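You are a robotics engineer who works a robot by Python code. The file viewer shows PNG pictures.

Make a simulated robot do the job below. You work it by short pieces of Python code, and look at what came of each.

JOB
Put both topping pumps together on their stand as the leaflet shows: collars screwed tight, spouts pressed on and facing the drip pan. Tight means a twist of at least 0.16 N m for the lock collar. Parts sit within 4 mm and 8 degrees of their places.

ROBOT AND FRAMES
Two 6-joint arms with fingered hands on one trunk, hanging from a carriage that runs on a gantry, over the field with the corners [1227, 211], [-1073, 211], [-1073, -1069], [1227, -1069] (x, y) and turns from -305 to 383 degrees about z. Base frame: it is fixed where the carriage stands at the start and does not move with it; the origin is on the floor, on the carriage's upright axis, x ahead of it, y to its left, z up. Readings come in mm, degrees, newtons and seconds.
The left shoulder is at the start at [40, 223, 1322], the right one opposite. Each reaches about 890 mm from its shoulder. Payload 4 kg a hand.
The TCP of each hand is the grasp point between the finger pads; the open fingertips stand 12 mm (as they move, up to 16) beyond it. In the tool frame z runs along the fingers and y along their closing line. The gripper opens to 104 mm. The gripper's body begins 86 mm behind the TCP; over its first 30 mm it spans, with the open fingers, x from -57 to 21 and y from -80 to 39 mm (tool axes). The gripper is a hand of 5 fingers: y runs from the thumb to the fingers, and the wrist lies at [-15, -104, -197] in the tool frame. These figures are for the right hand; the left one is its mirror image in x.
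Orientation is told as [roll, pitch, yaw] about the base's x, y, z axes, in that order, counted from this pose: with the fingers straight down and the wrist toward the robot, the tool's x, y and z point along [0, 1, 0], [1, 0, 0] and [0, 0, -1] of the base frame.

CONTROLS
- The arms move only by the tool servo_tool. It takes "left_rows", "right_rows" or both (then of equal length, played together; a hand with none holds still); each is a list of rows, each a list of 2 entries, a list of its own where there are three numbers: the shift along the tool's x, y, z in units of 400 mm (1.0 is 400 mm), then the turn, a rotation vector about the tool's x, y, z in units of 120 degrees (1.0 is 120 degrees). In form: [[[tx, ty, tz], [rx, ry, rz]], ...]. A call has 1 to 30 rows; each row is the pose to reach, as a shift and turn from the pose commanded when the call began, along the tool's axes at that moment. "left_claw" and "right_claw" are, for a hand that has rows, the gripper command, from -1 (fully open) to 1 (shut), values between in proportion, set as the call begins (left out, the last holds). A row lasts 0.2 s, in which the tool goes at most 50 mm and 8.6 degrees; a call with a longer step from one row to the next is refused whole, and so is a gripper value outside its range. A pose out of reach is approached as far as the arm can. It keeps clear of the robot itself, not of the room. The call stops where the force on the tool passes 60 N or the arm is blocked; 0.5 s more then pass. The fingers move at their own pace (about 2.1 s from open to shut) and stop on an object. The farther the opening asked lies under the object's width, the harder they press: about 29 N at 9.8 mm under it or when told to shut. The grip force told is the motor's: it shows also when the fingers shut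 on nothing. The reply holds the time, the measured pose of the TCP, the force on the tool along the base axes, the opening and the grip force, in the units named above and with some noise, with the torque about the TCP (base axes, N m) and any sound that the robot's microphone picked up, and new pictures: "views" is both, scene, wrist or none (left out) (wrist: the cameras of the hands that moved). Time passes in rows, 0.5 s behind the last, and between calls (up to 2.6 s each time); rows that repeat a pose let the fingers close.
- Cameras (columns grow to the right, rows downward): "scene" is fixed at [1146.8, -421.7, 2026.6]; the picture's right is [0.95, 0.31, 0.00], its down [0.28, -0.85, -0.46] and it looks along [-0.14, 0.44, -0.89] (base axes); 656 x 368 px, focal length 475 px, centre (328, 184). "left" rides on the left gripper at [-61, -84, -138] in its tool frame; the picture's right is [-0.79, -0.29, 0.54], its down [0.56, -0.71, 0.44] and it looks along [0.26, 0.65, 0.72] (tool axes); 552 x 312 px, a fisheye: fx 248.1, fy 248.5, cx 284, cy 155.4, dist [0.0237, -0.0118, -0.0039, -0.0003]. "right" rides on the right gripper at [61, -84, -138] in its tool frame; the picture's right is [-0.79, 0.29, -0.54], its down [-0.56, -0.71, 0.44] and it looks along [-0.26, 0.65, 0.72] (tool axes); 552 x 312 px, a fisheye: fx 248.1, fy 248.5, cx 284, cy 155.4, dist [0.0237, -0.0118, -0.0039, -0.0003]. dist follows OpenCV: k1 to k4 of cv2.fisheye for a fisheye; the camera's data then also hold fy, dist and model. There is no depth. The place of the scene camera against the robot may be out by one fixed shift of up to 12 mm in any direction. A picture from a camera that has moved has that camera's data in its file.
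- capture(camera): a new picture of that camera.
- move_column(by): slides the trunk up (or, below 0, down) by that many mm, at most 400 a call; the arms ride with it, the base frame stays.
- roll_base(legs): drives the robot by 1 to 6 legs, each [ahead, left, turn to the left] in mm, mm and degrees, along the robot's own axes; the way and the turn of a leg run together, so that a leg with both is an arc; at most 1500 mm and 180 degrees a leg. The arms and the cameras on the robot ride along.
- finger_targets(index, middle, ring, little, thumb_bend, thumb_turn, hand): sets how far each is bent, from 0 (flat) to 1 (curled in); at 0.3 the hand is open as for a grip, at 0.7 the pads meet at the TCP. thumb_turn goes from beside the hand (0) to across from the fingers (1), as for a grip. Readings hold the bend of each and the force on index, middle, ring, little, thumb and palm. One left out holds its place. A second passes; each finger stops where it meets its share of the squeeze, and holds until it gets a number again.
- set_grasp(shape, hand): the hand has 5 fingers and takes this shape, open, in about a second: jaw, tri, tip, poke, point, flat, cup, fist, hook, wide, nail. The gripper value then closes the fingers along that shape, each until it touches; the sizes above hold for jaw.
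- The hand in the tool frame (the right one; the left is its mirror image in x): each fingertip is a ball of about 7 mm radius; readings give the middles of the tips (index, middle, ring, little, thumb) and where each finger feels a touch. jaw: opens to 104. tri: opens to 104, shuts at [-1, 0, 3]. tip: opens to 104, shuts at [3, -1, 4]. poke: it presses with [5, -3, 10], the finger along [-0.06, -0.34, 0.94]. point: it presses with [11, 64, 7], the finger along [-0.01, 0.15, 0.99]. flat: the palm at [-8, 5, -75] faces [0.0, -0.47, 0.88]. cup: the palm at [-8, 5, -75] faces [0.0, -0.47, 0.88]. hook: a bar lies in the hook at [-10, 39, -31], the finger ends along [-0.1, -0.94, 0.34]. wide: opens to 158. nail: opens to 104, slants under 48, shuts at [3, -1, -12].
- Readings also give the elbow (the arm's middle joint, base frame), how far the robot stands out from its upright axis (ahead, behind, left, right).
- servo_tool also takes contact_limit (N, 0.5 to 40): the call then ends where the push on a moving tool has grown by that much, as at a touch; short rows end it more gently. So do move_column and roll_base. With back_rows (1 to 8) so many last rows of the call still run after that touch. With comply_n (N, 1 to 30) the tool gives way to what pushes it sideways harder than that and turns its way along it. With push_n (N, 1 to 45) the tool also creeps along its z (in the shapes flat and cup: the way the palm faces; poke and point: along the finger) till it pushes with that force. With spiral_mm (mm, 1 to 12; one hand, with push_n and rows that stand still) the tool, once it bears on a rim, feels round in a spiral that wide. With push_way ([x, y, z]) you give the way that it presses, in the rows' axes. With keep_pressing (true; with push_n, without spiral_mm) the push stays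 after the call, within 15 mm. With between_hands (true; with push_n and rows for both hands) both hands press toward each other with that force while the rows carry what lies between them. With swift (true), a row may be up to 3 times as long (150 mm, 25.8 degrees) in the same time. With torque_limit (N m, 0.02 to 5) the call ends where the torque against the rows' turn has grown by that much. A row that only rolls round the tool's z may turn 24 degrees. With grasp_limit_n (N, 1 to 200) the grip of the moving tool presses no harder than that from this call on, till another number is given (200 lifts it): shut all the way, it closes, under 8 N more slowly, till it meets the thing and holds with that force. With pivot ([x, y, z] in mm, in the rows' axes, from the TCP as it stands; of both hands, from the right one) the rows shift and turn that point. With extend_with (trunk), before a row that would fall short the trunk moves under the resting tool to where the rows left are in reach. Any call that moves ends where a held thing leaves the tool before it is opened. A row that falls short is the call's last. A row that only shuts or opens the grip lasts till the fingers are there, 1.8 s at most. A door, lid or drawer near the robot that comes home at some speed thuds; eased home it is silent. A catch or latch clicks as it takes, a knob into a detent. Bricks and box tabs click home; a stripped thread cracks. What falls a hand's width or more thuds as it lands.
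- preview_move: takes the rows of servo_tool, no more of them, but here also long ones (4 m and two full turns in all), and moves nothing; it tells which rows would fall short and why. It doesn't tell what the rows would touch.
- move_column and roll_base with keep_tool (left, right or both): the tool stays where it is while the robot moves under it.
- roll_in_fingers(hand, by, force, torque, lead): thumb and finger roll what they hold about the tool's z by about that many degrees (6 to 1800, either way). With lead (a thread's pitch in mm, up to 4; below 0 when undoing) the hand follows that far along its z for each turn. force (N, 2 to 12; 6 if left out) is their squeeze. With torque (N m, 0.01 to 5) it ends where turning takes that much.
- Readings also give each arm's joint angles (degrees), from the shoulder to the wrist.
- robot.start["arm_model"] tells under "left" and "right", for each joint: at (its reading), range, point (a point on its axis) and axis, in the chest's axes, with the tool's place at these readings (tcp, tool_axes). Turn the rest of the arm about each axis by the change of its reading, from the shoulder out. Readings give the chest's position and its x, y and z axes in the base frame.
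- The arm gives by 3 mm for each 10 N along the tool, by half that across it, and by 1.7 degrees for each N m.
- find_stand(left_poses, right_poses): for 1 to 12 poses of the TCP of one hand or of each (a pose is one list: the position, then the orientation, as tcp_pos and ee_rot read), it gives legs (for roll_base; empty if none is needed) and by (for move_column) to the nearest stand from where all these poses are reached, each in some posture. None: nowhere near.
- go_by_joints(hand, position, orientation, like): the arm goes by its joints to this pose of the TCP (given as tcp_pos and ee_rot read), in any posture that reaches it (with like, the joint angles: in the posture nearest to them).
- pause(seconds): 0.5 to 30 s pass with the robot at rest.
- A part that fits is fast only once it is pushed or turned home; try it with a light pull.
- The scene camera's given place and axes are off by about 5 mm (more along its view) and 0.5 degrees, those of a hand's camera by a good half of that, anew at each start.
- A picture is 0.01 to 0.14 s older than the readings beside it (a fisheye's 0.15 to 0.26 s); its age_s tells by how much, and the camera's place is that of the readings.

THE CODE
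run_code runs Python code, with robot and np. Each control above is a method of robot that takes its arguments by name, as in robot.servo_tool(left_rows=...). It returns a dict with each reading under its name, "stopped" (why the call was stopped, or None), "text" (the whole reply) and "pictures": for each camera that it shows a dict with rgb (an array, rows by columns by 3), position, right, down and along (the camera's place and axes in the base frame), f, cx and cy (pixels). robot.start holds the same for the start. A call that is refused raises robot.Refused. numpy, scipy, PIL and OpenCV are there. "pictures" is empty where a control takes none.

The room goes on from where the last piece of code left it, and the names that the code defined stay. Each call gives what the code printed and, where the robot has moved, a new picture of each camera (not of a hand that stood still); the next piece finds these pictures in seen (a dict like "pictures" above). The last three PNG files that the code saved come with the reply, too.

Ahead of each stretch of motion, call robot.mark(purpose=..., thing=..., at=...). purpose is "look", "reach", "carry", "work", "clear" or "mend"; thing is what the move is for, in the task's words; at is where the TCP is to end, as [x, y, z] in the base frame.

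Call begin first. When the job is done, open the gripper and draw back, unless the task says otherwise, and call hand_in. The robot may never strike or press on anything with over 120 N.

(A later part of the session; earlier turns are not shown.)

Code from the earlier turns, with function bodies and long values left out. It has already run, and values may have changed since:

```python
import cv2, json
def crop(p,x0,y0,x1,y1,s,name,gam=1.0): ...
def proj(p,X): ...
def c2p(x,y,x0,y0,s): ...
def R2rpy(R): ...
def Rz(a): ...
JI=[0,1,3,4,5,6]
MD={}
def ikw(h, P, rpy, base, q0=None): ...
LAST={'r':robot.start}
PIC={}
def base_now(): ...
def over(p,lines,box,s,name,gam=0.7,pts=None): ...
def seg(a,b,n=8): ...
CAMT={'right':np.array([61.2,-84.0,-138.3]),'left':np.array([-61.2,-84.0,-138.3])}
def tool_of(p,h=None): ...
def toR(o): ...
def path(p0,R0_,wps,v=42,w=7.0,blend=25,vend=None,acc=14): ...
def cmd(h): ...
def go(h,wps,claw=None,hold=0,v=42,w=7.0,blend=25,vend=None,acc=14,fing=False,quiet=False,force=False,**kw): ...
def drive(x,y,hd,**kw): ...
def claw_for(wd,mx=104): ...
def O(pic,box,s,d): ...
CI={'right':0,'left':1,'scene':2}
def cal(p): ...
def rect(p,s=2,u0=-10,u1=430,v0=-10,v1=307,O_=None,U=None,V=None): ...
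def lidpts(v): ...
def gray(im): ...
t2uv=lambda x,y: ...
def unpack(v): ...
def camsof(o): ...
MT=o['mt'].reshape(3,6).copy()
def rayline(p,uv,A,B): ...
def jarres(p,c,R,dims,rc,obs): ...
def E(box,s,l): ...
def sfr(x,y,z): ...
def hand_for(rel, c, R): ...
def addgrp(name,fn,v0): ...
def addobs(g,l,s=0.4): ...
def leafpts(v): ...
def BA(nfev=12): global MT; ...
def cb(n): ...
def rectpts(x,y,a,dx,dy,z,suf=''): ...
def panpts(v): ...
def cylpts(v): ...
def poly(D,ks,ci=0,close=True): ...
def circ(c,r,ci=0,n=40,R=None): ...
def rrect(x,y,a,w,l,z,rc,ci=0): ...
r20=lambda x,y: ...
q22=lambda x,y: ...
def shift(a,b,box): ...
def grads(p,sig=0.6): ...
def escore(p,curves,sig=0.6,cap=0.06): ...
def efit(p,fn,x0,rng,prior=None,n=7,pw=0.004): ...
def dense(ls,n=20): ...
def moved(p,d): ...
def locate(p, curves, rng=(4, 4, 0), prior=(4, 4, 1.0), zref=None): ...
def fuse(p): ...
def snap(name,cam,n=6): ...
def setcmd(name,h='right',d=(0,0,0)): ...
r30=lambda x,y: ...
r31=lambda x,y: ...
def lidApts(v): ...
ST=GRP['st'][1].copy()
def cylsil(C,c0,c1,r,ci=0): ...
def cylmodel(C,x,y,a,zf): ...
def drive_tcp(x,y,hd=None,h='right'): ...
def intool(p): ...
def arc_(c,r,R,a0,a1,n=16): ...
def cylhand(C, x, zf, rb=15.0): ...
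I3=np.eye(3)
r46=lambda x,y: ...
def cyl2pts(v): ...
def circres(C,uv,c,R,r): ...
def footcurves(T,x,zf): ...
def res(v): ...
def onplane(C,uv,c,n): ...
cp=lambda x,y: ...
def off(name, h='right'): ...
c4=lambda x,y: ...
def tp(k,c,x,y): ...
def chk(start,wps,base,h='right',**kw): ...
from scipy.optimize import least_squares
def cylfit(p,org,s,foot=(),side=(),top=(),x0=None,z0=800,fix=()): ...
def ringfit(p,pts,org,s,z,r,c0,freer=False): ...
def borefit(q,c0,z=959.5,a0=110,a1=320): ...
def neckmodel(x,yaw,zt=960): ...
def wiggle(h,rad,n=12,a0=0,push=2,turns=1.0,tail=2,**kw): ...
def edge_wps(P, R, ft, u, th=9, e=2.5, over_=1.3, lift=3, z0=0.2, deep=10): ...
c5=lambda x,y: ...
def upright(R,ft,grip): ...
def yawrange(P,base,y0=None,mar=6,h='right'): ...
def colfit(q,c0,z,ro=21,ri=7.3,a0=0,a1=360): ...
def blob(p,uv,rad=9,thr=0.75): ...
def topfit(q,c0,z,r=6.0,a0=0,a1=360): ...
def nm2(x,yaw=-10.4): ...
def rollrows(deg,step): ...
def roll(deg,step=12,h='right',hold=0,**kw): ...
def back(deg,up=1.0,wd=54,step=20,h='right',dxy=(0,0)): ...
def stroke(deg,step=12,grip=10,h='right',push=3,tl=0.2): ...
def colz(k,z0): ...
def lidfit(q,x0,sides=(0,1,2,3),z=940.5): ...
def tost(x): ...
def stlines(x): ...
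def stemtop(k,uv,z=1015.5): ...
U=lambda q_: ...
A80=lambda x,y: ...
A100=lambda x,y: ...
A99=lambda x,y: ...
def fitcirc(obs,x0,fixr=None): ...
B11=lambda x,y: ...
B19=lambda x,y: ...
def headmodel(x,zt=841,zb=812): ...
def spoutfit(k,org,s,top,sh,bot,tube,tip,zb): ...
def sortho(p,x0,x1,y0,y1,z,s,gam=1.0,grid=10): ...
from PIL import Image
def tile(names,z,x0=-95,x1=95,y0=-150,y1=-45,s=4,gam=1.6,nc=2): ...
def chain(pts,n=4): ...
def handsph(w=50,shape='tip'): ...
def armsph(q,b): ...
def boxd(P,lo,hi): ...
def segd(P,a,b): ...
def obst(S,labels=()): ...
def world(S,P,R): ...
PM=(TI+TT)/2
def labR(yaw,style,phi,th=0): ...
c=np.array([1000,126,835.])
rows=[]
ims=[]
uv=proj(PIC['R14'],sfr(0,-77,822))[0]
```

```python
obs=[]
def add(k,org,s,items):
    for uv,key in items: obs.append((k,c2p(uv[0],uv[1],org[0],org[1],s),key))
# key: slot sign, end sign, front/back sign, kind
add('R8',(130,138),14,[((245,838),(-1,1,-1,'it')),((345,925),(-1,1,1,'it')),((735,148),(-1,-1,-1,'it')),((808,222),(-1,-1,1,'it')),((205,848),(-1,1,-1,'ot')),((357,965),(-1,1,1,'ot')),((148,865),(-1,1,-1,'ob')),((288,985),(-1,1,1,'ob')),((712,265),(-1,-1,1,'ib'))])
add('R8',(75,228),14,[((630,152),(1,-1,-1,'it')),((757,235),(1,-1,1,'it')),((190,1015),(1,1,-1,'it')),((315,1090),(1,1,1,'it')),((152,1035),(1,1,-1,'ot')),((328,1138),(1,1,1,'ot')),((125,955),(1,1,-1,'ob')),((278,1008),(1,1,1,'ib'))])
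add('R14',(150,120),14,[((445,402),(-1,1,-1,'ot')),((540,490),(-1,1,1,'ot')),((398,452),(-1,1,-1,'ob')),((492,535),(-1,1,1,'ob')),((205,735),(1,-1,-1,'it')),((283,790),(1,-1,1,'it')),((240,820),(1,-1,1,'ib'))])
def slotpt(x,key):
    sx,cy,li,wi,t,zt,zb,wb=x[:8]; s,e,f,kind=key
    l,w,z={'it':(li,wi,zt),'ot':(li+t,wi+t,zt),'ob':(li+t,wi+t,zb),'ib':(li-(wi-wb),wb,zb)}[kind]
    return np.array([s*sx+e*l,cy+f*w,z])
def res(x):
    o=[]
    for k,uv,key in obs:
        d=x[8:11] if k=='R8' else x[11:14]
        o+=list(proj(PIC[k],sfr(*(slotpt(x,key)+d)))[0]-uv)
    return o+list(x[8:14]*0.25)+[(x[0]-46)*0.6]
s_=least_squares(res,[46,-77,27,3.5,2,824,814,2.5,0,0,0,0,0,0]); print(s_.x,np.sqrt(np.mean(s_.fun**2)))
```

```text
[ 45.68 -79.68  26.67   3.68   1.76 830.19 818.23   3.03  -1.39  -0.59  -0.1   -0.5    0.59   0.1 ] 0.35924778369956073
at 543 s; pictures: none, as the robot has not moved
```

```python
LA=np.array([944.75,126.65,861.3]); LB=np.array([1017.15,126.65,861.3])
def scan(style,phi,bases,show_=True):
    for b in bases:
        b=np.array(b,float); row=[]; q=None; ok=True
        T=[(LA-[0,0,8],0),(LB-[0,0,8],0),(LB+[0,0,60],0),(sfr(-46,-79,856),ST[2]),(sfr(46,-79,856),ST[2])]
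        Q=[]; cl=999
        for c,yaw in T:
            R=labR(yaw,style,phi); P=c-R@PM
            best=None
            for q0 in ([q] if q is not None else [MD['right']['at']]):
                s=ikw('right',P,R,b,q0)
                if best is None or s[1]<best[1]: best=s
            q=best[0]; Q.append(np.r_[q,best[1],best[2]]); A=armsph(q,b); cl=min(cl,min(obst(A).values()))
        Q=np.array(Q)
        print(style,phi,b,'err %.0f mar %.0f clr %.0f'%(Q[:,6].max(),Q[:,7].min(),cl),' '.join('%.0f..%.0f'%(Q[:,i].min(),Q[:,i].max()) for i in range(6)))
scan('R',57,[(x,y,90,1322) for x in(290,400,500,600) for y in(-300,-400,-480)])
scan('L',48,[(x,y,90,1322) for x in(290,400,500) for y in(-300,-400,-480)])
```

```text
R 57 [ 290. -300.   90. 1322.] err 322 mar 8 clr 86 -18..11 9..61 39..114 50..140 -97..-30 -164..-107
R 57 [ 290. -400.   90. 1322.] err 405 mar 6 clr 86 1..38 7..53 28..97 50..121 -109..-40 -161..-109
R 57 [ 290. -480.   90. 1322.] err 1675 mar 0 clr 104 17..85 18..72 5..108 21..98 -115..-43 -167..-119
R 57 [ 400. -300.   90. 1322.] err 0 mar 3 clr 85 -16..10 -15..68 37..116 35..148 -79..-42 -169..-108
R 57 [ 400. -400.   90. 1322.] err 1775 mar 0 clr 99 1..83 4..80 3..100 19..118 -92..-44 -172..-108
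R 57 [ 400. -480.   90. 1322.] err 2047 mar 0 clr 103 6..170 7..71 2..131 10..118 -89..-31 -172..-79
R 57 [ 500. -300.   90. 1322.] err 139 mar 0 clr 81 -27..-13 -23..77 74..115 24..164 -52..-38 -172..-119
R 57 [ 500. -400.   90. 1322.] err 48 mar 0 clr 83 1..11 -23..57 59..99 23..125 -62..-40 -153..-113
R 57 [ 500. -480.   90. 1322.] err 953 mar 5 clr 61 16..53 -11..101 17..113 -120..102 -75..68 -167..106
R 57 [ 600. -300.   90. 1322.] err 357 mar 0 clr 95 -31..-13 -23..78 96..111 13..164 -48..-27 -172..-131
R 57 [ 600. -400.   90. 1322.] err 240 mar 0 clr 91 -5..6 -23..53 83..96 11..110 -47..-34 -139..-117
R 57 [ 600. -480.   90. 1322.] err 136 mar 0 clr 82 13..23 -23..40 59..81 13..98 -56..-23 -141..-107
L 48 [ 290. -300.   90. 1322.] err 18 mar 0 clr 68 -26..-4 -23..62 68..93 -78..-3 -63..-28 139..158
L 48 [ 290. -400.   90. 1322.] err 0 mar 4 clr 68 5..14 -19..44 49..74 -74..1 -66..-26 122..150
L 48 [ 290. -480.   90. 1322.] err 301 mar 0 clr 68 25..51 -15..38 2..52 -118..-6 -65..-5 111..172
L 48 [ 400. -300.   90. 1322.] err 182 mar 0 clr 42 -28..-3 -23..55 76..101 -95..-10 -64..-44 145..157
L 48 [ 400. -400.   90. 1322.] err 92 mar 0 clr 64 -0..18 -23..37 53..86 -85..-10 -71..-42 130..161
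L 48 [ 400. -480.   90. 1322.] err 24 mar 0 clr 67 16..41 -23..29 17..67 -79..-15 -70..-36 121..172
L 48 [ 500. -300.   90. 1322.] err 310 mar 0 clr 8 -22..-1 -23..35 66..111 -107..-20 -70..-53 136..163
L 48 [ 500. -400.   90. 1322.] err 216 mar 0 clr 40 -1..25 -23..24 36..96 -91..-21 -78..-52 127..172
L 48 [ 500. -480.   90. 1322.] err 221 mar 0 clr 22 14..46 -23..19 25..79 -80..-25 -79..-47 123..172
at 543 s; pictures: none, as the robot has not moved
```

```python
QR=np.array([0,25,85,70,-55,-125.])
def pairscan(T,bases,top=8):
    out=[]
    for b in bases:
        b=np.array(b,float); q=QR; Q=[]; bad=False
        for (c,R) in T:
            q,e,m,_=ikw('right',c,R,b,q); Q.append(np.r_[q,m])
            if e>0.5: bad=True; break
        if bad: continue
        Q=np.array(Q); lh=np.array([b[0],b[1],0])+Rz(b[2])@[466,359,0]
        sc=min(Q[:,6].min(),Q[:,2].min()-15,75-Q[:,1].max(),np.abs(Q[:,4]).min()-15)
        out.append((sc,b,Q,lh))
    out.sort(key=lambda a:-a[0])
    for sc,b,Q,lh in out[:top]: print('%.0f'%sc,b,' '.join('%.0f..%.0f'%(Q[:,i].min(),Q[:,i].max()) for i in range(6)),np.round(lh[:2]))
def lp(c,yaw,phi=55):
    R=labR(yaw,'R',phi); return (np.array(c)-R@PM,R)
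bases=[(x,y,h,1322) for x in range(280,700,40) for y in range(-460,-240,30) for h in(80,90,100,110)]
print('A'); pairscan([lp(sfr(-46,-79,856),ST[2]),lp(sfr(-46,-100,890),ST[2]),lp((730,110,890),-5),lp(LA+[0,0,25],0),lp(LA-[0,0,8],0),lp(LA+[0,-40,20],0)],bases)
print('B'); pairscan([lp(sfr(46,-79,856),ST[2]),lp(sfr(46,-100,890),ST[2]),lp((800,110,890),-5),lp(LB+[0,0,25],0),lp(LB-[0,0,8],0),lp(LB+[0,-40,20],0)],bases)
print('both'); pairscan([lp(sfr(-46,-79,856),ST[2]),lp(sfr(-46,-100,890),ST[2]),lp((730,110,890),-5),lp(LB+[0,0,25],0),lp(LB-[0,0,8],0),lp(LB+[0,-40,20],0)],bases)
```

```text
A
11 [ 440. -460.  100. 1322.] -13..9 -8..64 53..108 23..146 -59..-28 -158..-94 [  6. -63.]
10 [ 360. -370.   90. 1322.] -17..21 -8..60 38..112 33..134 -76..-29 -162..-104 [ 1. 96.]
10 [ 400. -430.   90. 1322.] -4..29 -13..52 37..104 28..121 -73..-42 -158..-105 [41. 36.]
9 [ 320. -250.   80. 1322.] -25..18 -10..59 43..125 41..132 -82..-28 -163..-115 [ 47. 271.]
9 [ 480. -460.  100. 1322.] -15..10 -14..65 65..111 18..147 -50..-34 -156..-92 [ 46. -63.]
9 [ 400. -460.  100. 1322.] -15..23 -1..62 30..105 29..142 -72..-24 -163..-92 [-34. -63.]
8 [ 400. -400.   90. 1322.] -10..17 -15..57 50..109 28..129 -68..-38 -155..-106 [41. 66.]
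7 [ 560. -460.  110. 1322.] -47..8 -16..66 71..116 -21..35 -37..37 -84..-0 [  63. -145.]
B
12 [ 440. -370.   90. 1322.] -17..17 -6..60 43..115 35..136 -73..-29 -160..-104 [81. 96.]
11 [ 480. -430.   90. 1322.] -4..26 -12..53 42..105 29..121 -71..-43 -156..-105 [121.  36.]
11 [ 520. -460.  100. 1322.] -12..6 -7..64 55..109 24..147 -57..-30 -158..-94 [ 86. -63.]
11 [ 400. -250.   80. 1322.] -26..15 -7..60 47..127 43..133 -80..-28 -161..-113 [127. 271.]
10 [ 480. -400.   90. 1322.] -10..15 -13..57 53..110 29..130 -66..-39 -153..-104 [121.  66.]
10 [ 480. -460.  100. 1322.] -14..18 0..63 37..106 30..143 -69..-25 -161..-92 [ 46. -63.]
9 [ 400. -280.   80. 1322.] -19..25 -8..56 39..123 42..126 -83..-35 -163..-113 [127. 241.]
9 [ 560. -460.  100. 1322.] -15..7 -14..65 67..111 19..147 -49..-35 -156..-91 [126. -63.]
both
9 [ 480. -460.  100. 1322.] -11..18 -14..63 37..111 18..143 -69..-34 -161..-92 [ 46. -63.]
7 [ 560. -460.  110. 1322.] -45..8 -16..66 55..116 -19..35 -37..50 -84..-2 [  63. -145.]
6 [ 480. -430.  100. 1322.] -17..5 -17..67 48..115 17..155 -63..-31 -165..-89 [ 46. -33.]
5 [ 520. -460.  110. 1322.] -39..6 -10..63 42..115 -23..39 -39..60 -84..-2 [  23. -145.]
4 [ 400. -310.   90. 1322.] -30..14 -19..65 36..122 29..146 -79..-20 -167..-104 [ 41. 156.]
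3 [ 520. -460.  100. 1322.] -11..12 -20..64 55..112 13..147 -57..-35 -158..-91 [ 86. -63.]
2 [ 600. -460.  110. 1322.] -48..11 -21..67 65..117 -19..32 -34..42 -84..-2 [ 103. -145.]
1 [ 440. -400.   90. 1322.] -9..36 -22..56 21..112 23..127 -80..-42 -167..-102 [81. 66.]
at 543 s; pictures: none, as the robot has not moved
```

```python
def sweep(start,wps,b,S=None,labels=(),q0=None,extra=None,**kw):
    S=S or handsph(58); poses=path(np.array(start[0],float),toR(start[1]),wps,**kw)
    q=np.array(LAST['r']['right_joint angles'])[JI] if q0 is None else q0; q=ikw('right',start[0],toR(start[1]),b,q)[0]
    D={}; Q=[q]; ee=0; mm=999
    for P,R in poses:
        q,e,m,_=ikw('right',P,R,b,q); Q.append(q); ee=max(ee,e); mm=min(mm,m)
        for k,s in list({k:world(s,P,R) for k,s in S.items()}.items())+[('arm',armsph(q,b))]:
            for o,d in obst(s,labels).items():
                if d<35: D[k+'-'+o]=min(D.get(k+'-'+o,99),round(d))
    Q=np.array(Q); print('rows',len(poses),'err %.1f mar %.0f step %.0f'%(ee,mm,np.abs(np.diff(Q,axis=0)).max()),' '.join('%.0f..%.0f'%(Q[:,i].min(),Q[:,i].max()) for i in range(6)),D)
    return q
PHI=55
PA,RA=lp(LA-[0,0,8],0,PHI); print(PA,R2rpy(RA),RA)
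preA=PA-RA[:,2]*42
for b in [(370,-365,90,1322),(385,-365,90,1322),(355,-380,90,1322),(385,-350,90,1322),(355,-350,90,1322)]:
    b=np.array(b,float); st=(cmd('right')[0]+np.r_[b[:2]-base_now()[:2],0],cmd('right')[1])
    q=sweep(st,[(preA-RA[:,2]*40+[-15,0,10],RA),(preA,RA),(PA,RA)],b)
    PS,RS=lp(sfr(-46,-79,857),ST[2],PHI)
    sweep((PA,RA),[(PA+[0,0,28],RA),(PA+[-70,-10,34],RA),(PS+Rz(ST[2])@[60,-25,30],RS),(PS+[0,0,22],RS),(PS,RS)],b,q0=q)
```

```text
[944.92 126.53 858.79] [-54.7   -7.06 176.63] [[-0.13 -0.99 -0.02]
 [-0.57  0.06  0.82]
 [-0.81  0.12 -0.57]]
rows 14 err 0.0 mar 7 step 28 -23..36 28..83 46..108 63..157 -107..-34 -161..-37 {'index-table': 35, 'thumb-table': 34}
rows 15 err 0.0 mar 15 step 18 -13..15 -8..59 46..115 35..131 -72..-33 -159..-99 {'curled-spout': 28, 'palm-spout': 28, 'index-jar': 12, 'thumb-jar': 12, 'curled-jar': 20, 'index-plate': 29, 'thumb-plate': 29}
rows 14 err 0.0 mar 5 step 29 -24..36 28..83 53..109 63..159 -107..-32 -162..-37 {'index-table': 35, 'thumb-table': 34}
rows 15 err 0.0 mar 12 step 18 -13..10 -11..59 53..115 33..131 -68..-33 -157..-100 {'curled-spout': 28, 'palm-spout': 28, 'index-jar': 12, 'thumb-jar': 12, 'curled-jar': 20, 'index-plate': 29, 'thumb-plate': 29}
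rows 14 err 0.0 mar 5 step 24 -16..36 28..77 24..106 63..147 -107..-39 -167..-37 {'index-table': 35, 'thumb-table': 34}
rows 15 err 0.0 mar 12 step 16 -9..32 -5..56 24..112 37..126 -81..-36 -167..-99 {'curled-spout': 28, 'palm-spout': 28, 'index-jar': 12, 'thumb-jar': 12, 'curled-jar': 20, 'index-plate': 29, 'thumb-plate': 29}
rows 14 err 42.2 mar 0 step 37 -30..36 28..89 56..110 63..164 -107..-29 -167..-37 {'index-table': 35, 'thumb-table': 34}
rows 15 err 0.0 mar 12 step 20 -16..6 -11..61 56..117 33..136 -66..-30 -157..-99 {'curled-spout': 28, 'palm-spout': 28, 'index-jar': 12, 'thumb-jar': 12, 'curled-jar': 20, 'index-plate': 29, 'thumb-plate': 29}
rows 14 err 0.0 mar 1 step 33 -27..36 28..88 42..108 63..163 -107..-33 -164..-37 {'index-table': 35, 'thumb-table': 34}
rows 15 err 0.0 mar 13 step 21 -16..15 -5..62 42..116 37..136 -74..-30 -162..-98 {'curled-spout': 28, 'palm-spout': 28, 'index-jar': 12, 'thumb-jar': 12, 'curled-jar': 20, 'index-plate': 29, 'thumb-plate': 29}
at 543 s; pictures: none, as the robot has not moved
```

```python
for b in [(600,-380,90,1322),(620,-400,90,1322),(640,-380,90,1322),(580,-400,90,1322)]:
    b=np.array(b,float); st=(cmd('right')[0]+np.r_[b[:2]-base_now()[:2],0],cmd('right')[1])
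    q=sweep(st,[(preA-RA[:,2]*40+[0,0,10],RA),(preA,RA),(PA,RA)],b)
    b2=b+[-360,15,0,0]
    sweep((PA+[-360,15,30],RA),[(PS+[0,0,22],RS),(PS,RS)],b2,q0=q)
```

```text
rows 14 err 0.0 mar 10 step 19 -24..36 28..58 99..122 63..98 -107..-24 -123..-37 {'index-table': 35, 'thumb-table': 34}
rows 6 err 0.0 mar 38 step 12 -9..-2 17..41 102..106 57..90 -44..-40 -117..-103 {'thumb-jar': 12, 'index-jar': 12, 'curled-spout': 27, 'curled-jar': 20, 'palm-spout': 29, 'thumb-plate': 29, 'index-plate': 29}
rows 14 err 0.0 mar 10 step 15 -19..36 28..48 98..121 63..86 -107..-32 -121..-37 {'index-table': 35, 'thumb-table': 34}
rows 6 err 0.0 mar 35 step 11 -5..2 12..35 99..104 53..82 -46..-44 -114..-103 {'thumb-jar': 12, 'index-jar': 12, 'curled-spout': 27, 'curled-jar': 20, 'palm-spout': 29, 'thumb-plate': 29, 'index-plate': 29}
rows 14 err 0.0 mar 10 step 14 -22..36 28..47 99..125 63..81 -107..-31 -118..-37 {'index-table': 35, 'thumb-table': 34}
rows 6 err 0.0 mar 32 step 10 -9..-2 9..33 104..109 49..78 -47..-43 -111..-102 {'thumb-jar': 12, 'index-jar': 12, 'curled-spout': 27, 'curled-jar': 20, 'palm-spout': 29, 'thumb-plate': 29, 'index-plate': 29}
rows 14 err 0.0 mar 10 step 18 -19..36 28..58 93..118 63..103 -107..-28 -127..-37 {'index-table': 35, 'thumb-table': 34}
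rows 6 err 0.0 mar 42 step 12 -4..2 19..41 97..101 61..93 -44..-42 -121..-105 {'thumb-jar': 12, 'index-jar': 12, 'curled-spout': 27, 'curled-jar': 20, 'palm-spout': 29, 'thumb-plate': 29, 'index-plate': 29}
at 543 s; pictures: none, as the robot has not moved
```

```python
robot.mark(purpose='reach',thing='chocolate label',at=[float(v) for v in PA])
r=drive(620,-410,90)
if not r['stopped']:
    r=robot.set_grasp(shape='tip',hand='right'); LAST['r']=r
    wps=[(preA-RA[:,2]*40+[0,0,10],RA),(preA,RA)]
    sweep(cmd('right'),wps,base_now())
    r=go('right',wps,claw=claw_for(60),hold=2,fing=True)
    snap('R143','right'); crop(PIC['R143'],0,0,552,312,2,'a.png',0.6)
```

```text
t=546.0 stop=None base=[623.6, -412.3, 90.2] chest z=1323
 right p=[954.2, 140.8, 1069.3] rot=[-0.2, 0.3, 149.4] F=[0.8, -0.6, -0.3] T=[-0.04, -0.02, -0.01] w=52.5 g=0.1 q=[36.1, 28.1, 0.0, 98.9, 61.9, -107.2, -37.8]
rows 13 err 0.0 mar 10 step 13 -16..36 28..45 99..120 62..84 -107..-35 -115..-38 {}
t=550.0 stop=None base=[624.1, -412.5, 90.2] chest z=1323
 right p=[946.1, 92.8, 882.5] rot=[-54.6, -7.0, 176.6] F=[-0.3, 0.8, 0.5] T=[-0.02, -0.02, -0.03] w=61.5 g=0.0 q=[-9.0, 36.6, 0.0, 106.2, 84.3, -41.2, -114.9]
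  tips=[[8.9, 34.4, 3.9], [-9.2, -4.1, -47.2], [-26.5, -7.4, -54.6], [-41.3, -11.0, -61.9], [0.0, -37.4, 2.8]] ff=[0.0, 0.1, 0.0, 0.1, 0.0, 0.1] bend=[0.48, 0.93, 0.95, 0.97, 0.45, 0.99]
  >> left_mean force: [-0.1, 0.32, 0.08] | right_mean force: [-0.08, 0.31, 0.17] | right joints allow a turn about the tool's z of: [50.0, -90.0]
  now right [946.47  93.79 883.51] [-54.73  -7.09 176.65] cmd [945.88  92.13 882.87]
at 550 s; pictures: scene, right, left, a.png
```

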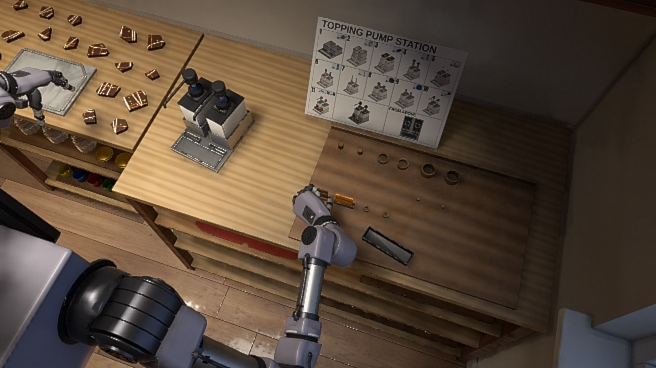

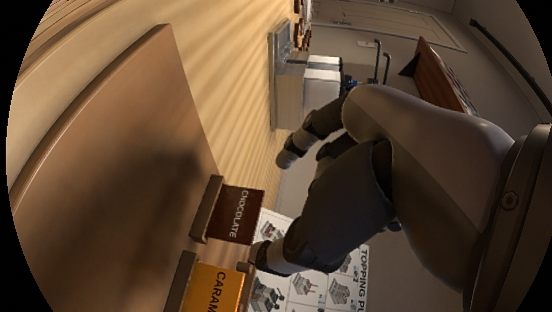

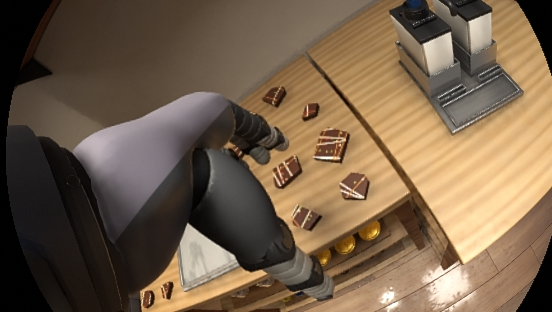

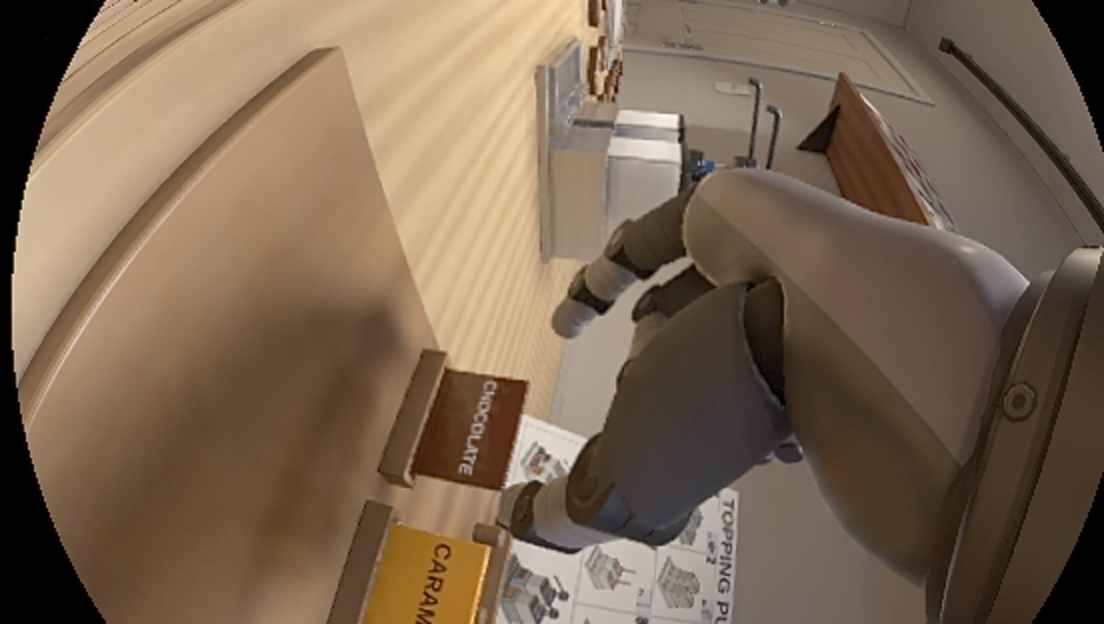

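```python
def lablines(c,R=I3,w=24.8,h=49,t=1.5):
    # c: top centre
    V=lambda a,b,z:np.array(c)+R@[a,b,z]
    return [seg(V(-w,-t,0),V(w,-t,0)),seg(V(-w,t,0),V(w,t,0)),seg(V(-w,-t,0),V(-w,-t,-h)),seg(V(w,-t,0),V(w,-t,-h)),seg(V(w,t,0),V(w,t,-h)),seg(V(-w,-t,-h),V(w,-t,-h))]
p=PIC['R143']
crop(p,180,160,290,300,9,'a.png',0.55)
over(p,lablines(LA)+lablines(LB),(180,160,290,300),9,'b.png',0.55)
print(off('R143'),p['position'])
```

```text
[-0.41 -1.16 -0.13] [1024.46  -59.79  902.53]
at 550 s; pictures: a.png, b.png
```

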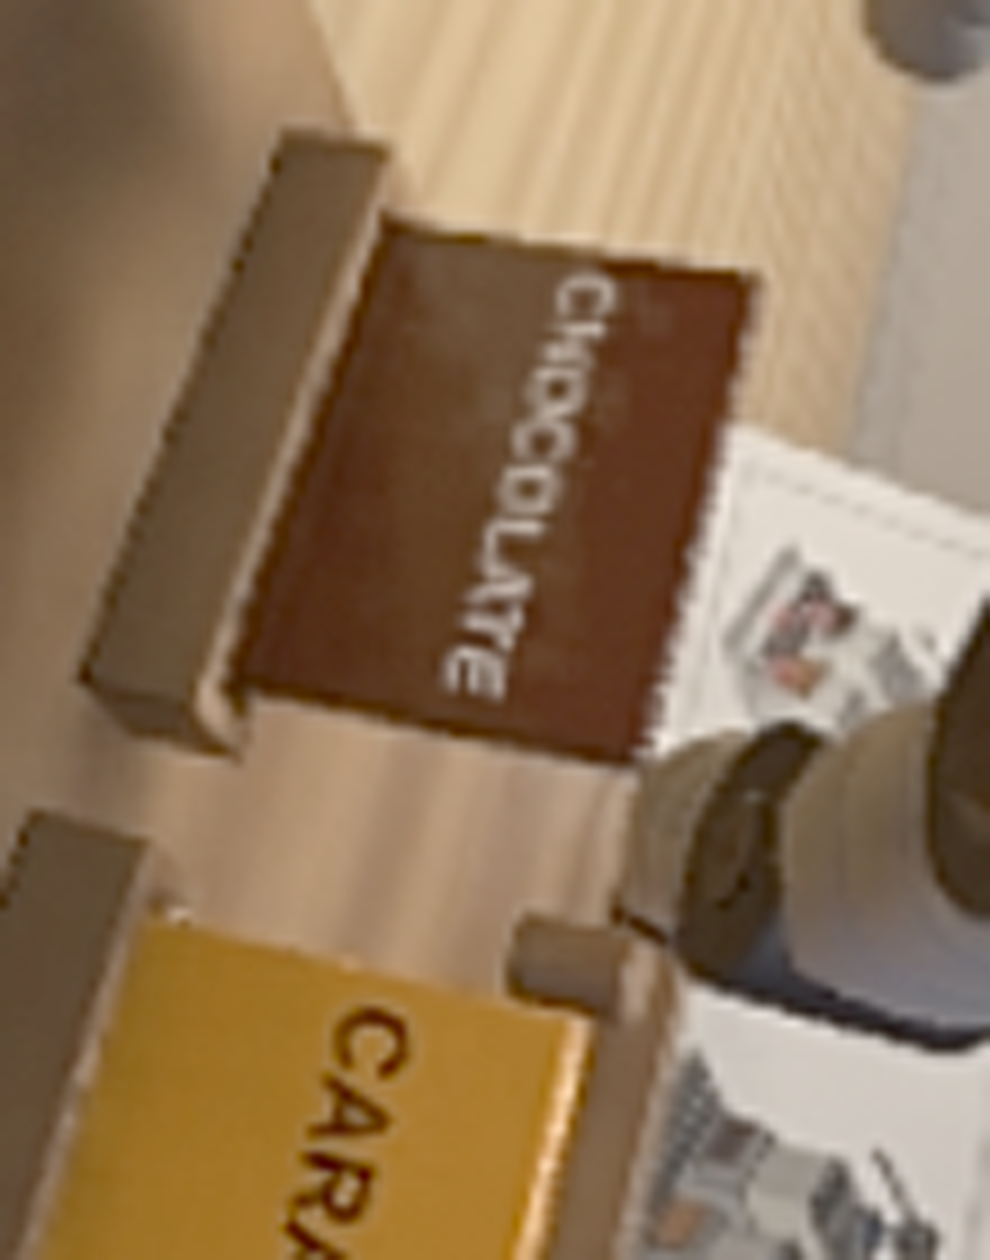

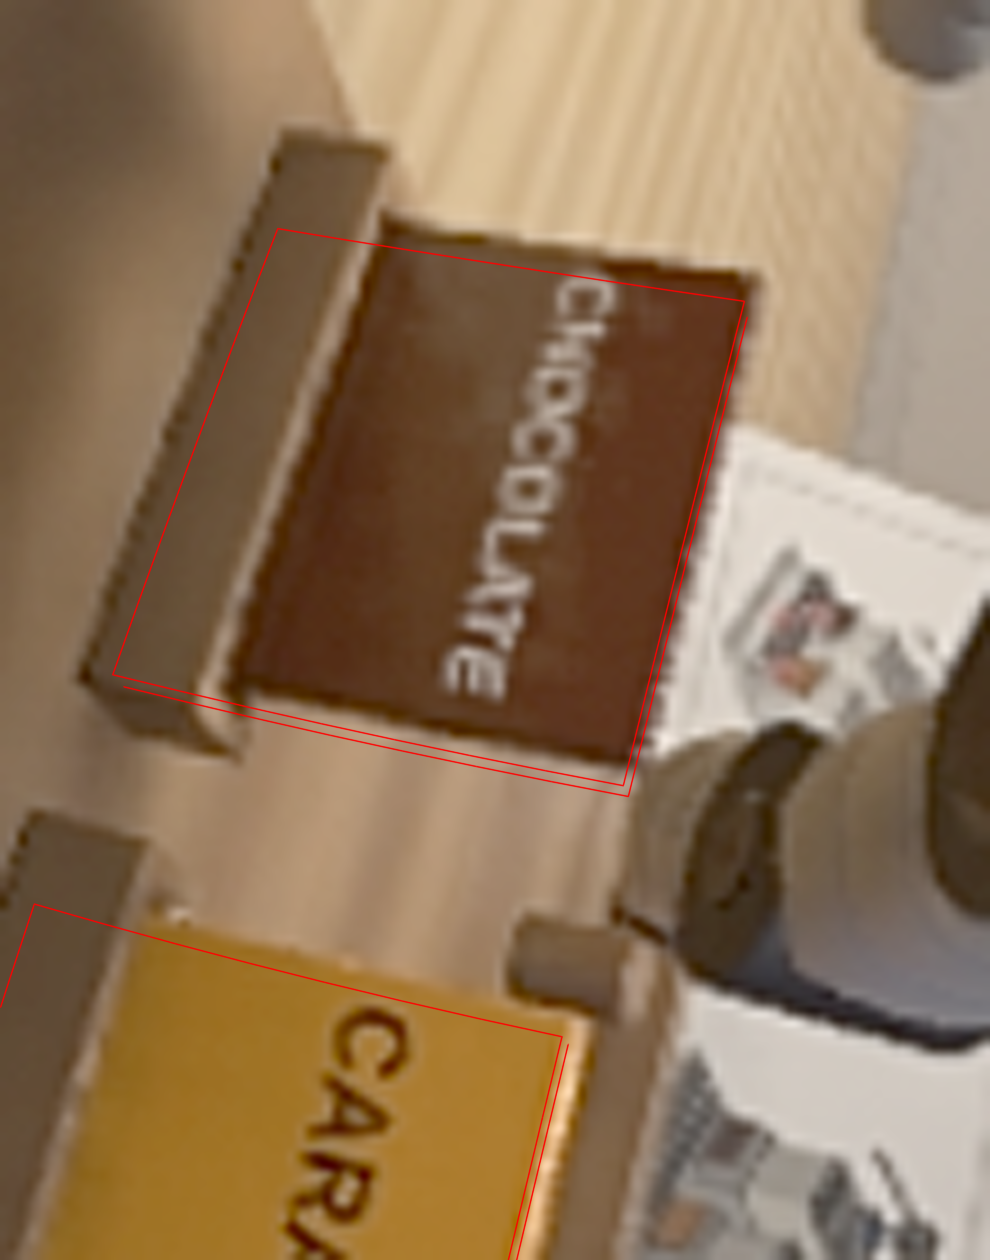

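```python
obs=[]
add('R143',(180,160),9,[((752,270),('L',0,-1,-1)),((645,768),('L',0,1,1)),((575,1012),('L',1,-1,-1)),((592,1022),('L',1,-1,1)),
   ((283,130),('Hb',0,-1,-1)),((385,148),('Ht',0,-1,-1)),((80,682),('Hb',0,1,-1)),((190,700),('Ht',0,1,-1)),((135,740),('Hb',0,1,1)),((240,755),('Ht',0,1,1)),((30,812),('Hb',1,-1,-1)),((148,842),('Ht',1,-1,-1))])
add('R100',(90,110),6,[((541,293),('L',0,1,-1)),((584,288),('L',0,1,1)),((623,588),('L',1,-1,-1)),((668,578),('L',1,-1,1)),((422,533),('Ht',0,1,-1)),((563,497),('Ht',0,1,1)),((458,657),('Ht',1,-1,-1)),((415,555),('Hb',0,1,-1)),((445,680),('Hb',1,-1,-1)),((333,3),('Ht',0,-1,-1))])
add('R81',(230,100),8,[((508,305),('L',0,1,-1)),((335,512),('Ht',0,1,-1)),((295,552),('Hb',0,1,-1))])
KS=['R143','R100','R81']
def lpt(x,key):
    xa,ya,xb,yb,w,t,zt,hl,hw,hz=x[:10]; kind,i,e,f=key; cx,cy=(xa,ya) if i==0 else (xb,yb)
    if kind=='L': return np.array([cx+e*w,cy+f*t,zt])
    return np.array([cx+e*hl,cy+f*hw,hz if kind=='Ht' else 812])
def res(x):
    o=[]
    for k,uv,key in obs:
        j=10+3*KS.index(k); o+=list(proj(PIC[k],lpt(x,key)+x[j:j+3])[0]-uv)
    return o+list(x[10:]*0.2)
s_=least_squares(res,[944,126,1017,126,25,1.5,862,30,6,822]+[0]*9); print(np.round(s_.x,2),np.sqrt(np.mean(s_.fun**2))); print(np.round(s_.fun[:24],1))
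cov=np.linalg.inv(s_.jac.T@s_.jac)*0.3**2; J=np.zeros((3,19)); J[0,[0,10]]=1; J[1,[1,11]]=1; J[2,[6,12]]=1
print('label A in R143 frame',J@s_.x,np.sqrt(np.diag(J@cov@J.T)))
```

```text
[ 942.96  127.98 1016.08  128.17   24.96    1.8   862.1    30.06    7.26  822.94   -0.92   -1.27    0.1     0.54   -1.55    0.8     0.37    2.83    0.37] 0.38538698874636346
[ 0.8  0.7 -0.   0.5  0.3  0.2 -0.8  0.1  0.4  0.2  0.1 -0.1 -0.  -0.7 -0.1  0.3 -0.2 -0.8 -0.3  0.3  0.5 -0.3 -0.4 -0.3]
label A in R143 frame [942.05 126.71 862.2 ] [0.51 1.15 0.29]
at 550 s; pictures: none, as the robot has not moved
```

```python
LFIT=s_.x[:10].copy()
cA=J@s_.x
PA,RA=lp(cA-[0,0,8.5],0,PHI)
tgt=PA+off('R143'); print(tgt)
r=go('right',[(tgt,RA)],hold=2,v=20,acc=9,fing=True)
snap('R144','right'); p=PIC['R144']; print(off('R144'))
def ballring(p,c,r=7):
    d=c-p['position']; d/=np.linalg.norm(d); u=np.cross(d,[0,0,1.]); u/=np.linalg.norm(u); v=np.cross(d,u); t=np.linspace(0,2*np.pi,40)
    return c+r*(np.outer(np.cos(t),u)+np.outer(np.sin(t),v))
Pt,Rt=tool_of(p); tips=np.array(r['right_fingertips'])
crop(p,170,140,320,300,7,'a.png',0.55)
over(p,lablines(cA,w=25,h=50)+[(ballring(p,Pt+Rt@tips[i]),1) for i in(0,4)],(170,140,320,300),7,'b.png',0.55)
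```

```text
[941.81 125.43 859.05]
t=551.3 stop=None base=[624.0, -412.4, 90.2] chest z=1323
 right p=[942.7, 126.3, 858.5] rot=[-54.6, -7.0, 176.6] F=[-0.1, -0.7, 0.1] T=[0.01, -0.01, -0.04] w=61.5 g=0.1 q=[-1.4, 30.1, 0.0, 96.8, 82.5, -46.2, -120.1]
  tips=[[8.9, 34.4, 3.9], [-9.2, -4.1, -47.2], [-26.5, -7.4, -54.6], [-41.3, -11.0, -61.9], [0.0, -37.4, 2.8]] ff=[0.0, 0.0, 0.0, 0.0, 0.1, 0.0] bend=[0.48, 0.93, 0.95, 0.97, 0.45, 0.99]
  >> left_mean force: [0.06, -0.04, 0.07] | right_mean force: [0.06, 0.45, -0.23] | right joints allow a turn about the tool's z of: [60.0, -80.0]
  now right [941.46 127.4  858.8 ] [-54.54  -6.96 176.64] cmd [941.81 125.43 859.05]
[-0.27 -1.42  0.4 ]
at 551 s; pictures: scene, right, a.png, b.png
```

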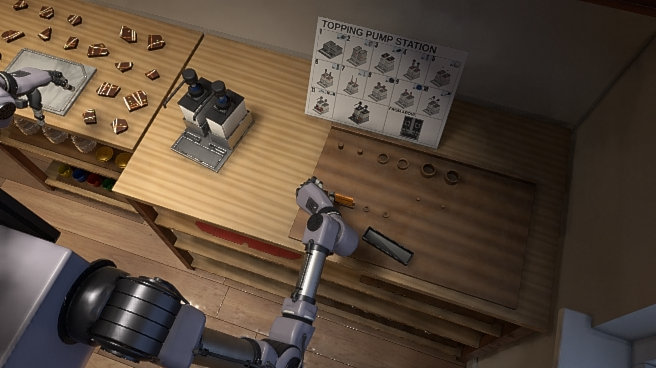

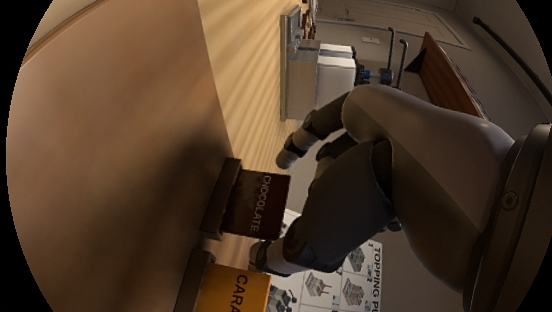

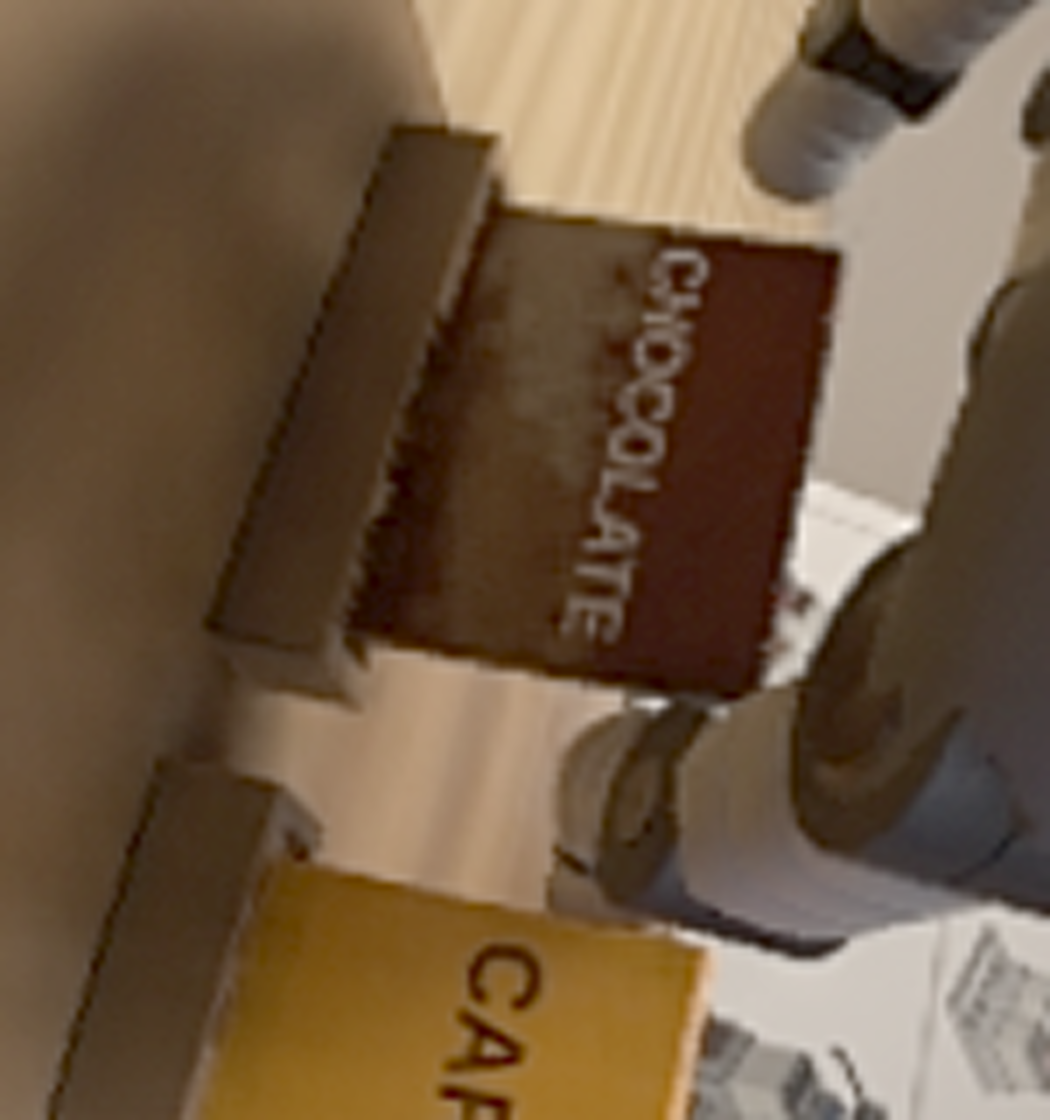

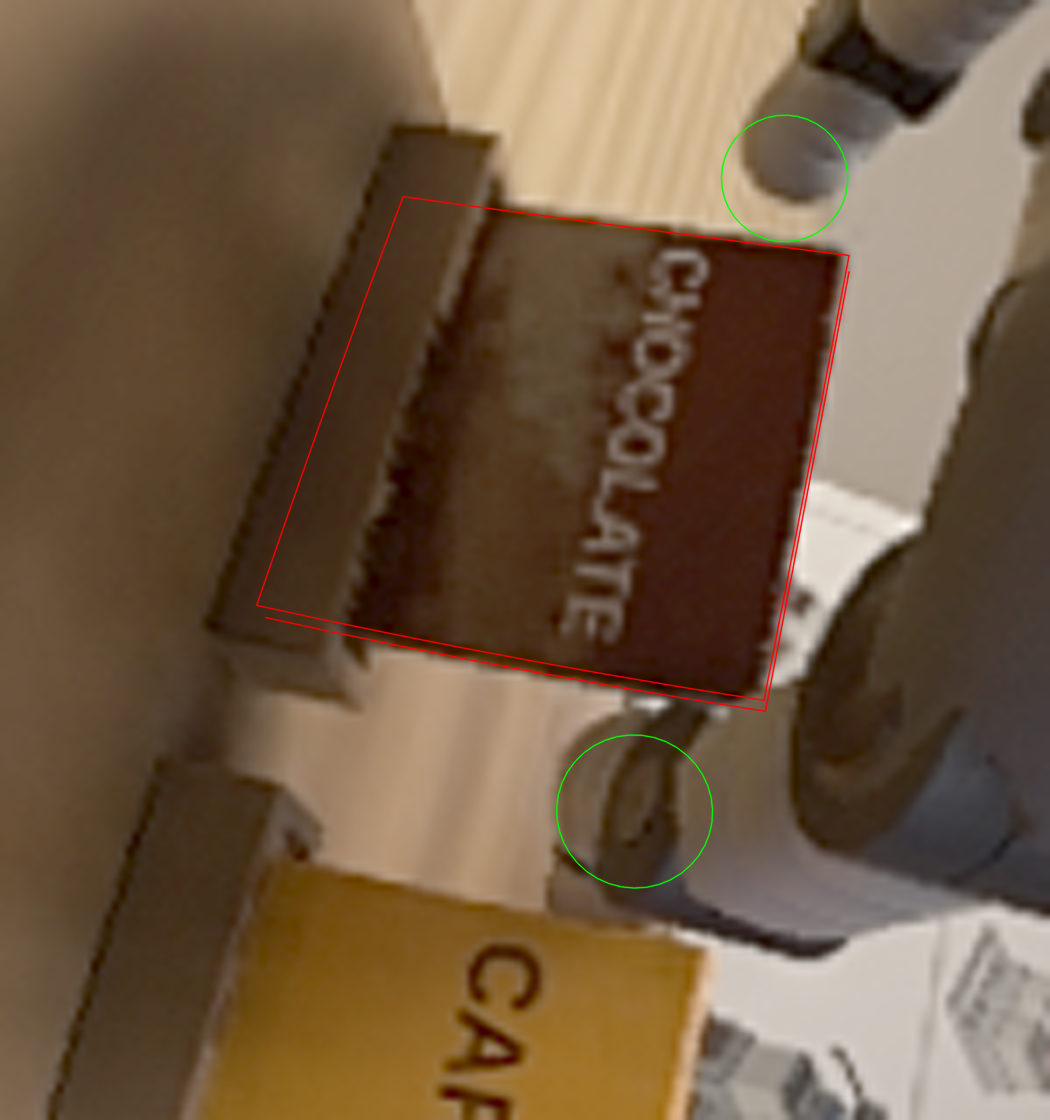

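```python
add('R144',(170,140),7,[((842,252),('L',0,-1,-1)),((700,947),('L',1,-1,-1)),((714,957),('L',1,-1,1)),
   ((392,125),('Hb',0,-1,-1)),((497,136),('Ht',0,-1,-1)),((207,628),('Hb',0,1,-1)),((318,650),('Ht',0,1,-1)),((245,688),('Hb',0,1,1)),((360,708),('Ht',0,1,1)),((158,760),('Hb',1,-1,-1)),((280,787),('Ht',1,-1,-1))])
KS=['R143','R100','R81','R144']
s_=least_squares(res,[944,126,1017,126,25,1.5,862,30,6,822]+[0]*12); print(np.round(s_.x,2),np.sqrt(np.mean(s_.fun**2)))
cov=np.linalg.inv(s_.jac.T@s_.jac)*0.3**2; J=np.zeros((3,22)); J[0,[0,19]]=1; J[1,[1,20]]=1; J[2,[6,21]]=1
c4=J@s_.x; print('label A in R144 frame',c4,np.sqrt(np.diag(J@cov@J.T)))
for i in(0,4): print(Pt+Rt@tips[i]-c4)
print(CAMT)
# fingertip overlay in other grips
ims=[]
for k in['R141','R130','R100','R70']:
    q_=PIC[k]; P_,R_=tool_of(q_); t_=np.array(q_['rd']['right_fingertips'])
    ims.append(over(q_,[(ballring(q_,P_+R_@t_[i]),1) for i in(0,1,4)],(230,140,340,280),4,None,0.55))
Image.fromarray(np.hstack(ims)).save('a.png')
```

```text
[ 942.98  127.1  1016.05  127.31   24.93    1.81  862.3    30.03    7.26  823.45   -0.89   -0.49   -0.11    0.54   -0.66    0.5     0.32    3.35    0.52
    0.03   -2.19   -0.62] 0.40393948869858853
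label A in R144 frame [943.02 124.91 861.69] [0.46 0.9  0.15]
[-36.29   2.04  -8.3 ]
[36.06  2.04 -9.19]
{'right': array([  61.2,  -84. , -138.3]), 'left': array([ -61.2,  -84. , -138.3])}
at 551 s; pictures: a.png
```

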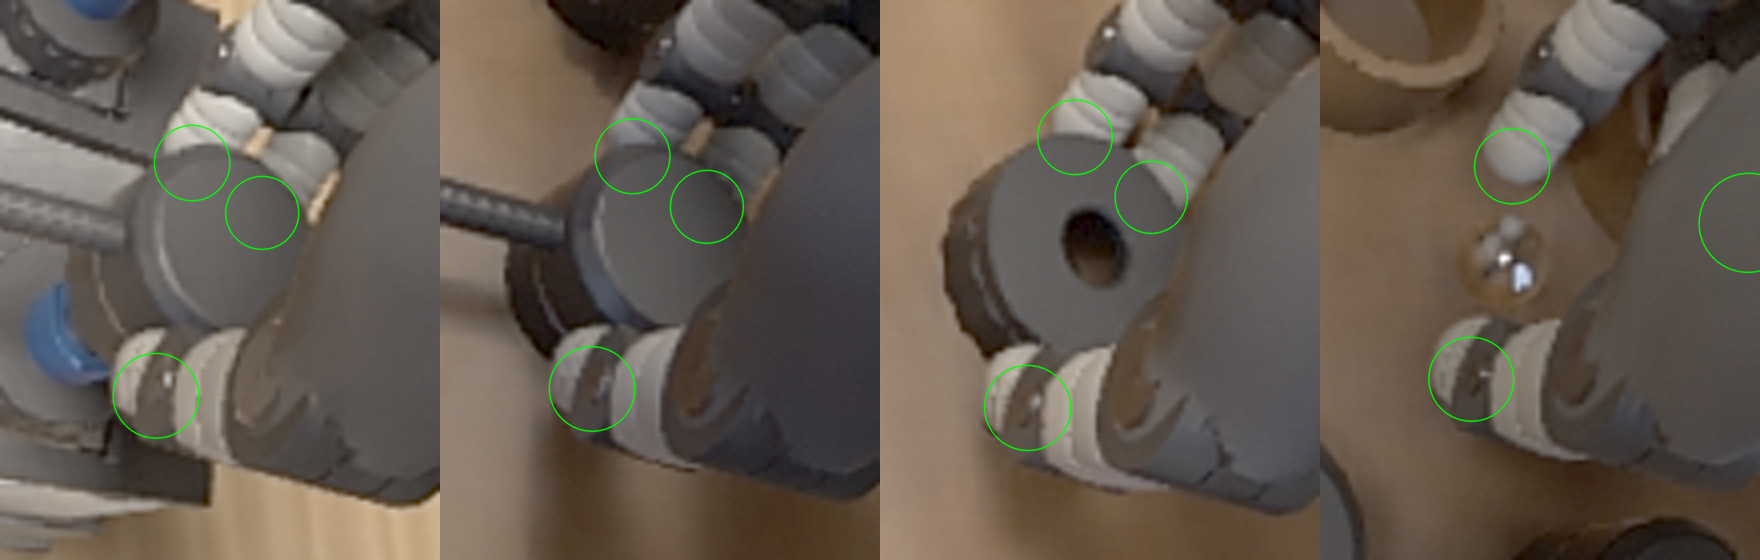

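```python
CP={}
def C(k):
    if k not in CP: CP[k]=cal(PIC[k])
    return CP[k]
def res(x):
    o=[]
    for k,uv,key in obs:
        j=10+3*KS.index(k); o+=list(proj(C(k),lpt(x,key)+x[j:j+3])[0]-uv)
    return o+list(x[10:]*0.2)
s_=least_squares(res,[944,126,1017,126,25,1.5,862,30,6,822]+[0]*12); print(np.round(s_.x,2),np.sqrt(np.mean(s_.fun**2)))
c4=J@s_.x; print('label A in R144 frame',c4,'R143',s_.x[[0,1,6]]+s_.x[10:13]); LFIT=s_.x[:10].copy(); LOBS=list(obs)
for i in(0,4): print(Pt+Rt@tips[i]-c4)
p=C('R144')
over(p,lablines(c4,w=25,h=50)+[(ballring(p,Pt+Rt@tips[i]),1) for i in(0,4)],(170,140,320,300),7,'b.png',0.55)
print(MT[CI['right']])
```

```text
[ 945.43  126.58 1017.53  126.82   24.62    1.78  861.68   29.63    7.18  823.3    -0.73    0.11    0.78    1.     -0.63    0.37   -0.39    1.67   -0.25
    0.12   -1.15   -0.03] 0.4008942737354645
label A in R144 frame [945.55 125.43 861.65] R143 [944.71 126.7  862.46]
[-38.83   1.52  -8.26]
[33.53  1.52 -9.16]
[-0.42  2.67  1.02 -0.   -0.03 -0.05]
at 551 s; pictures: b.png
```

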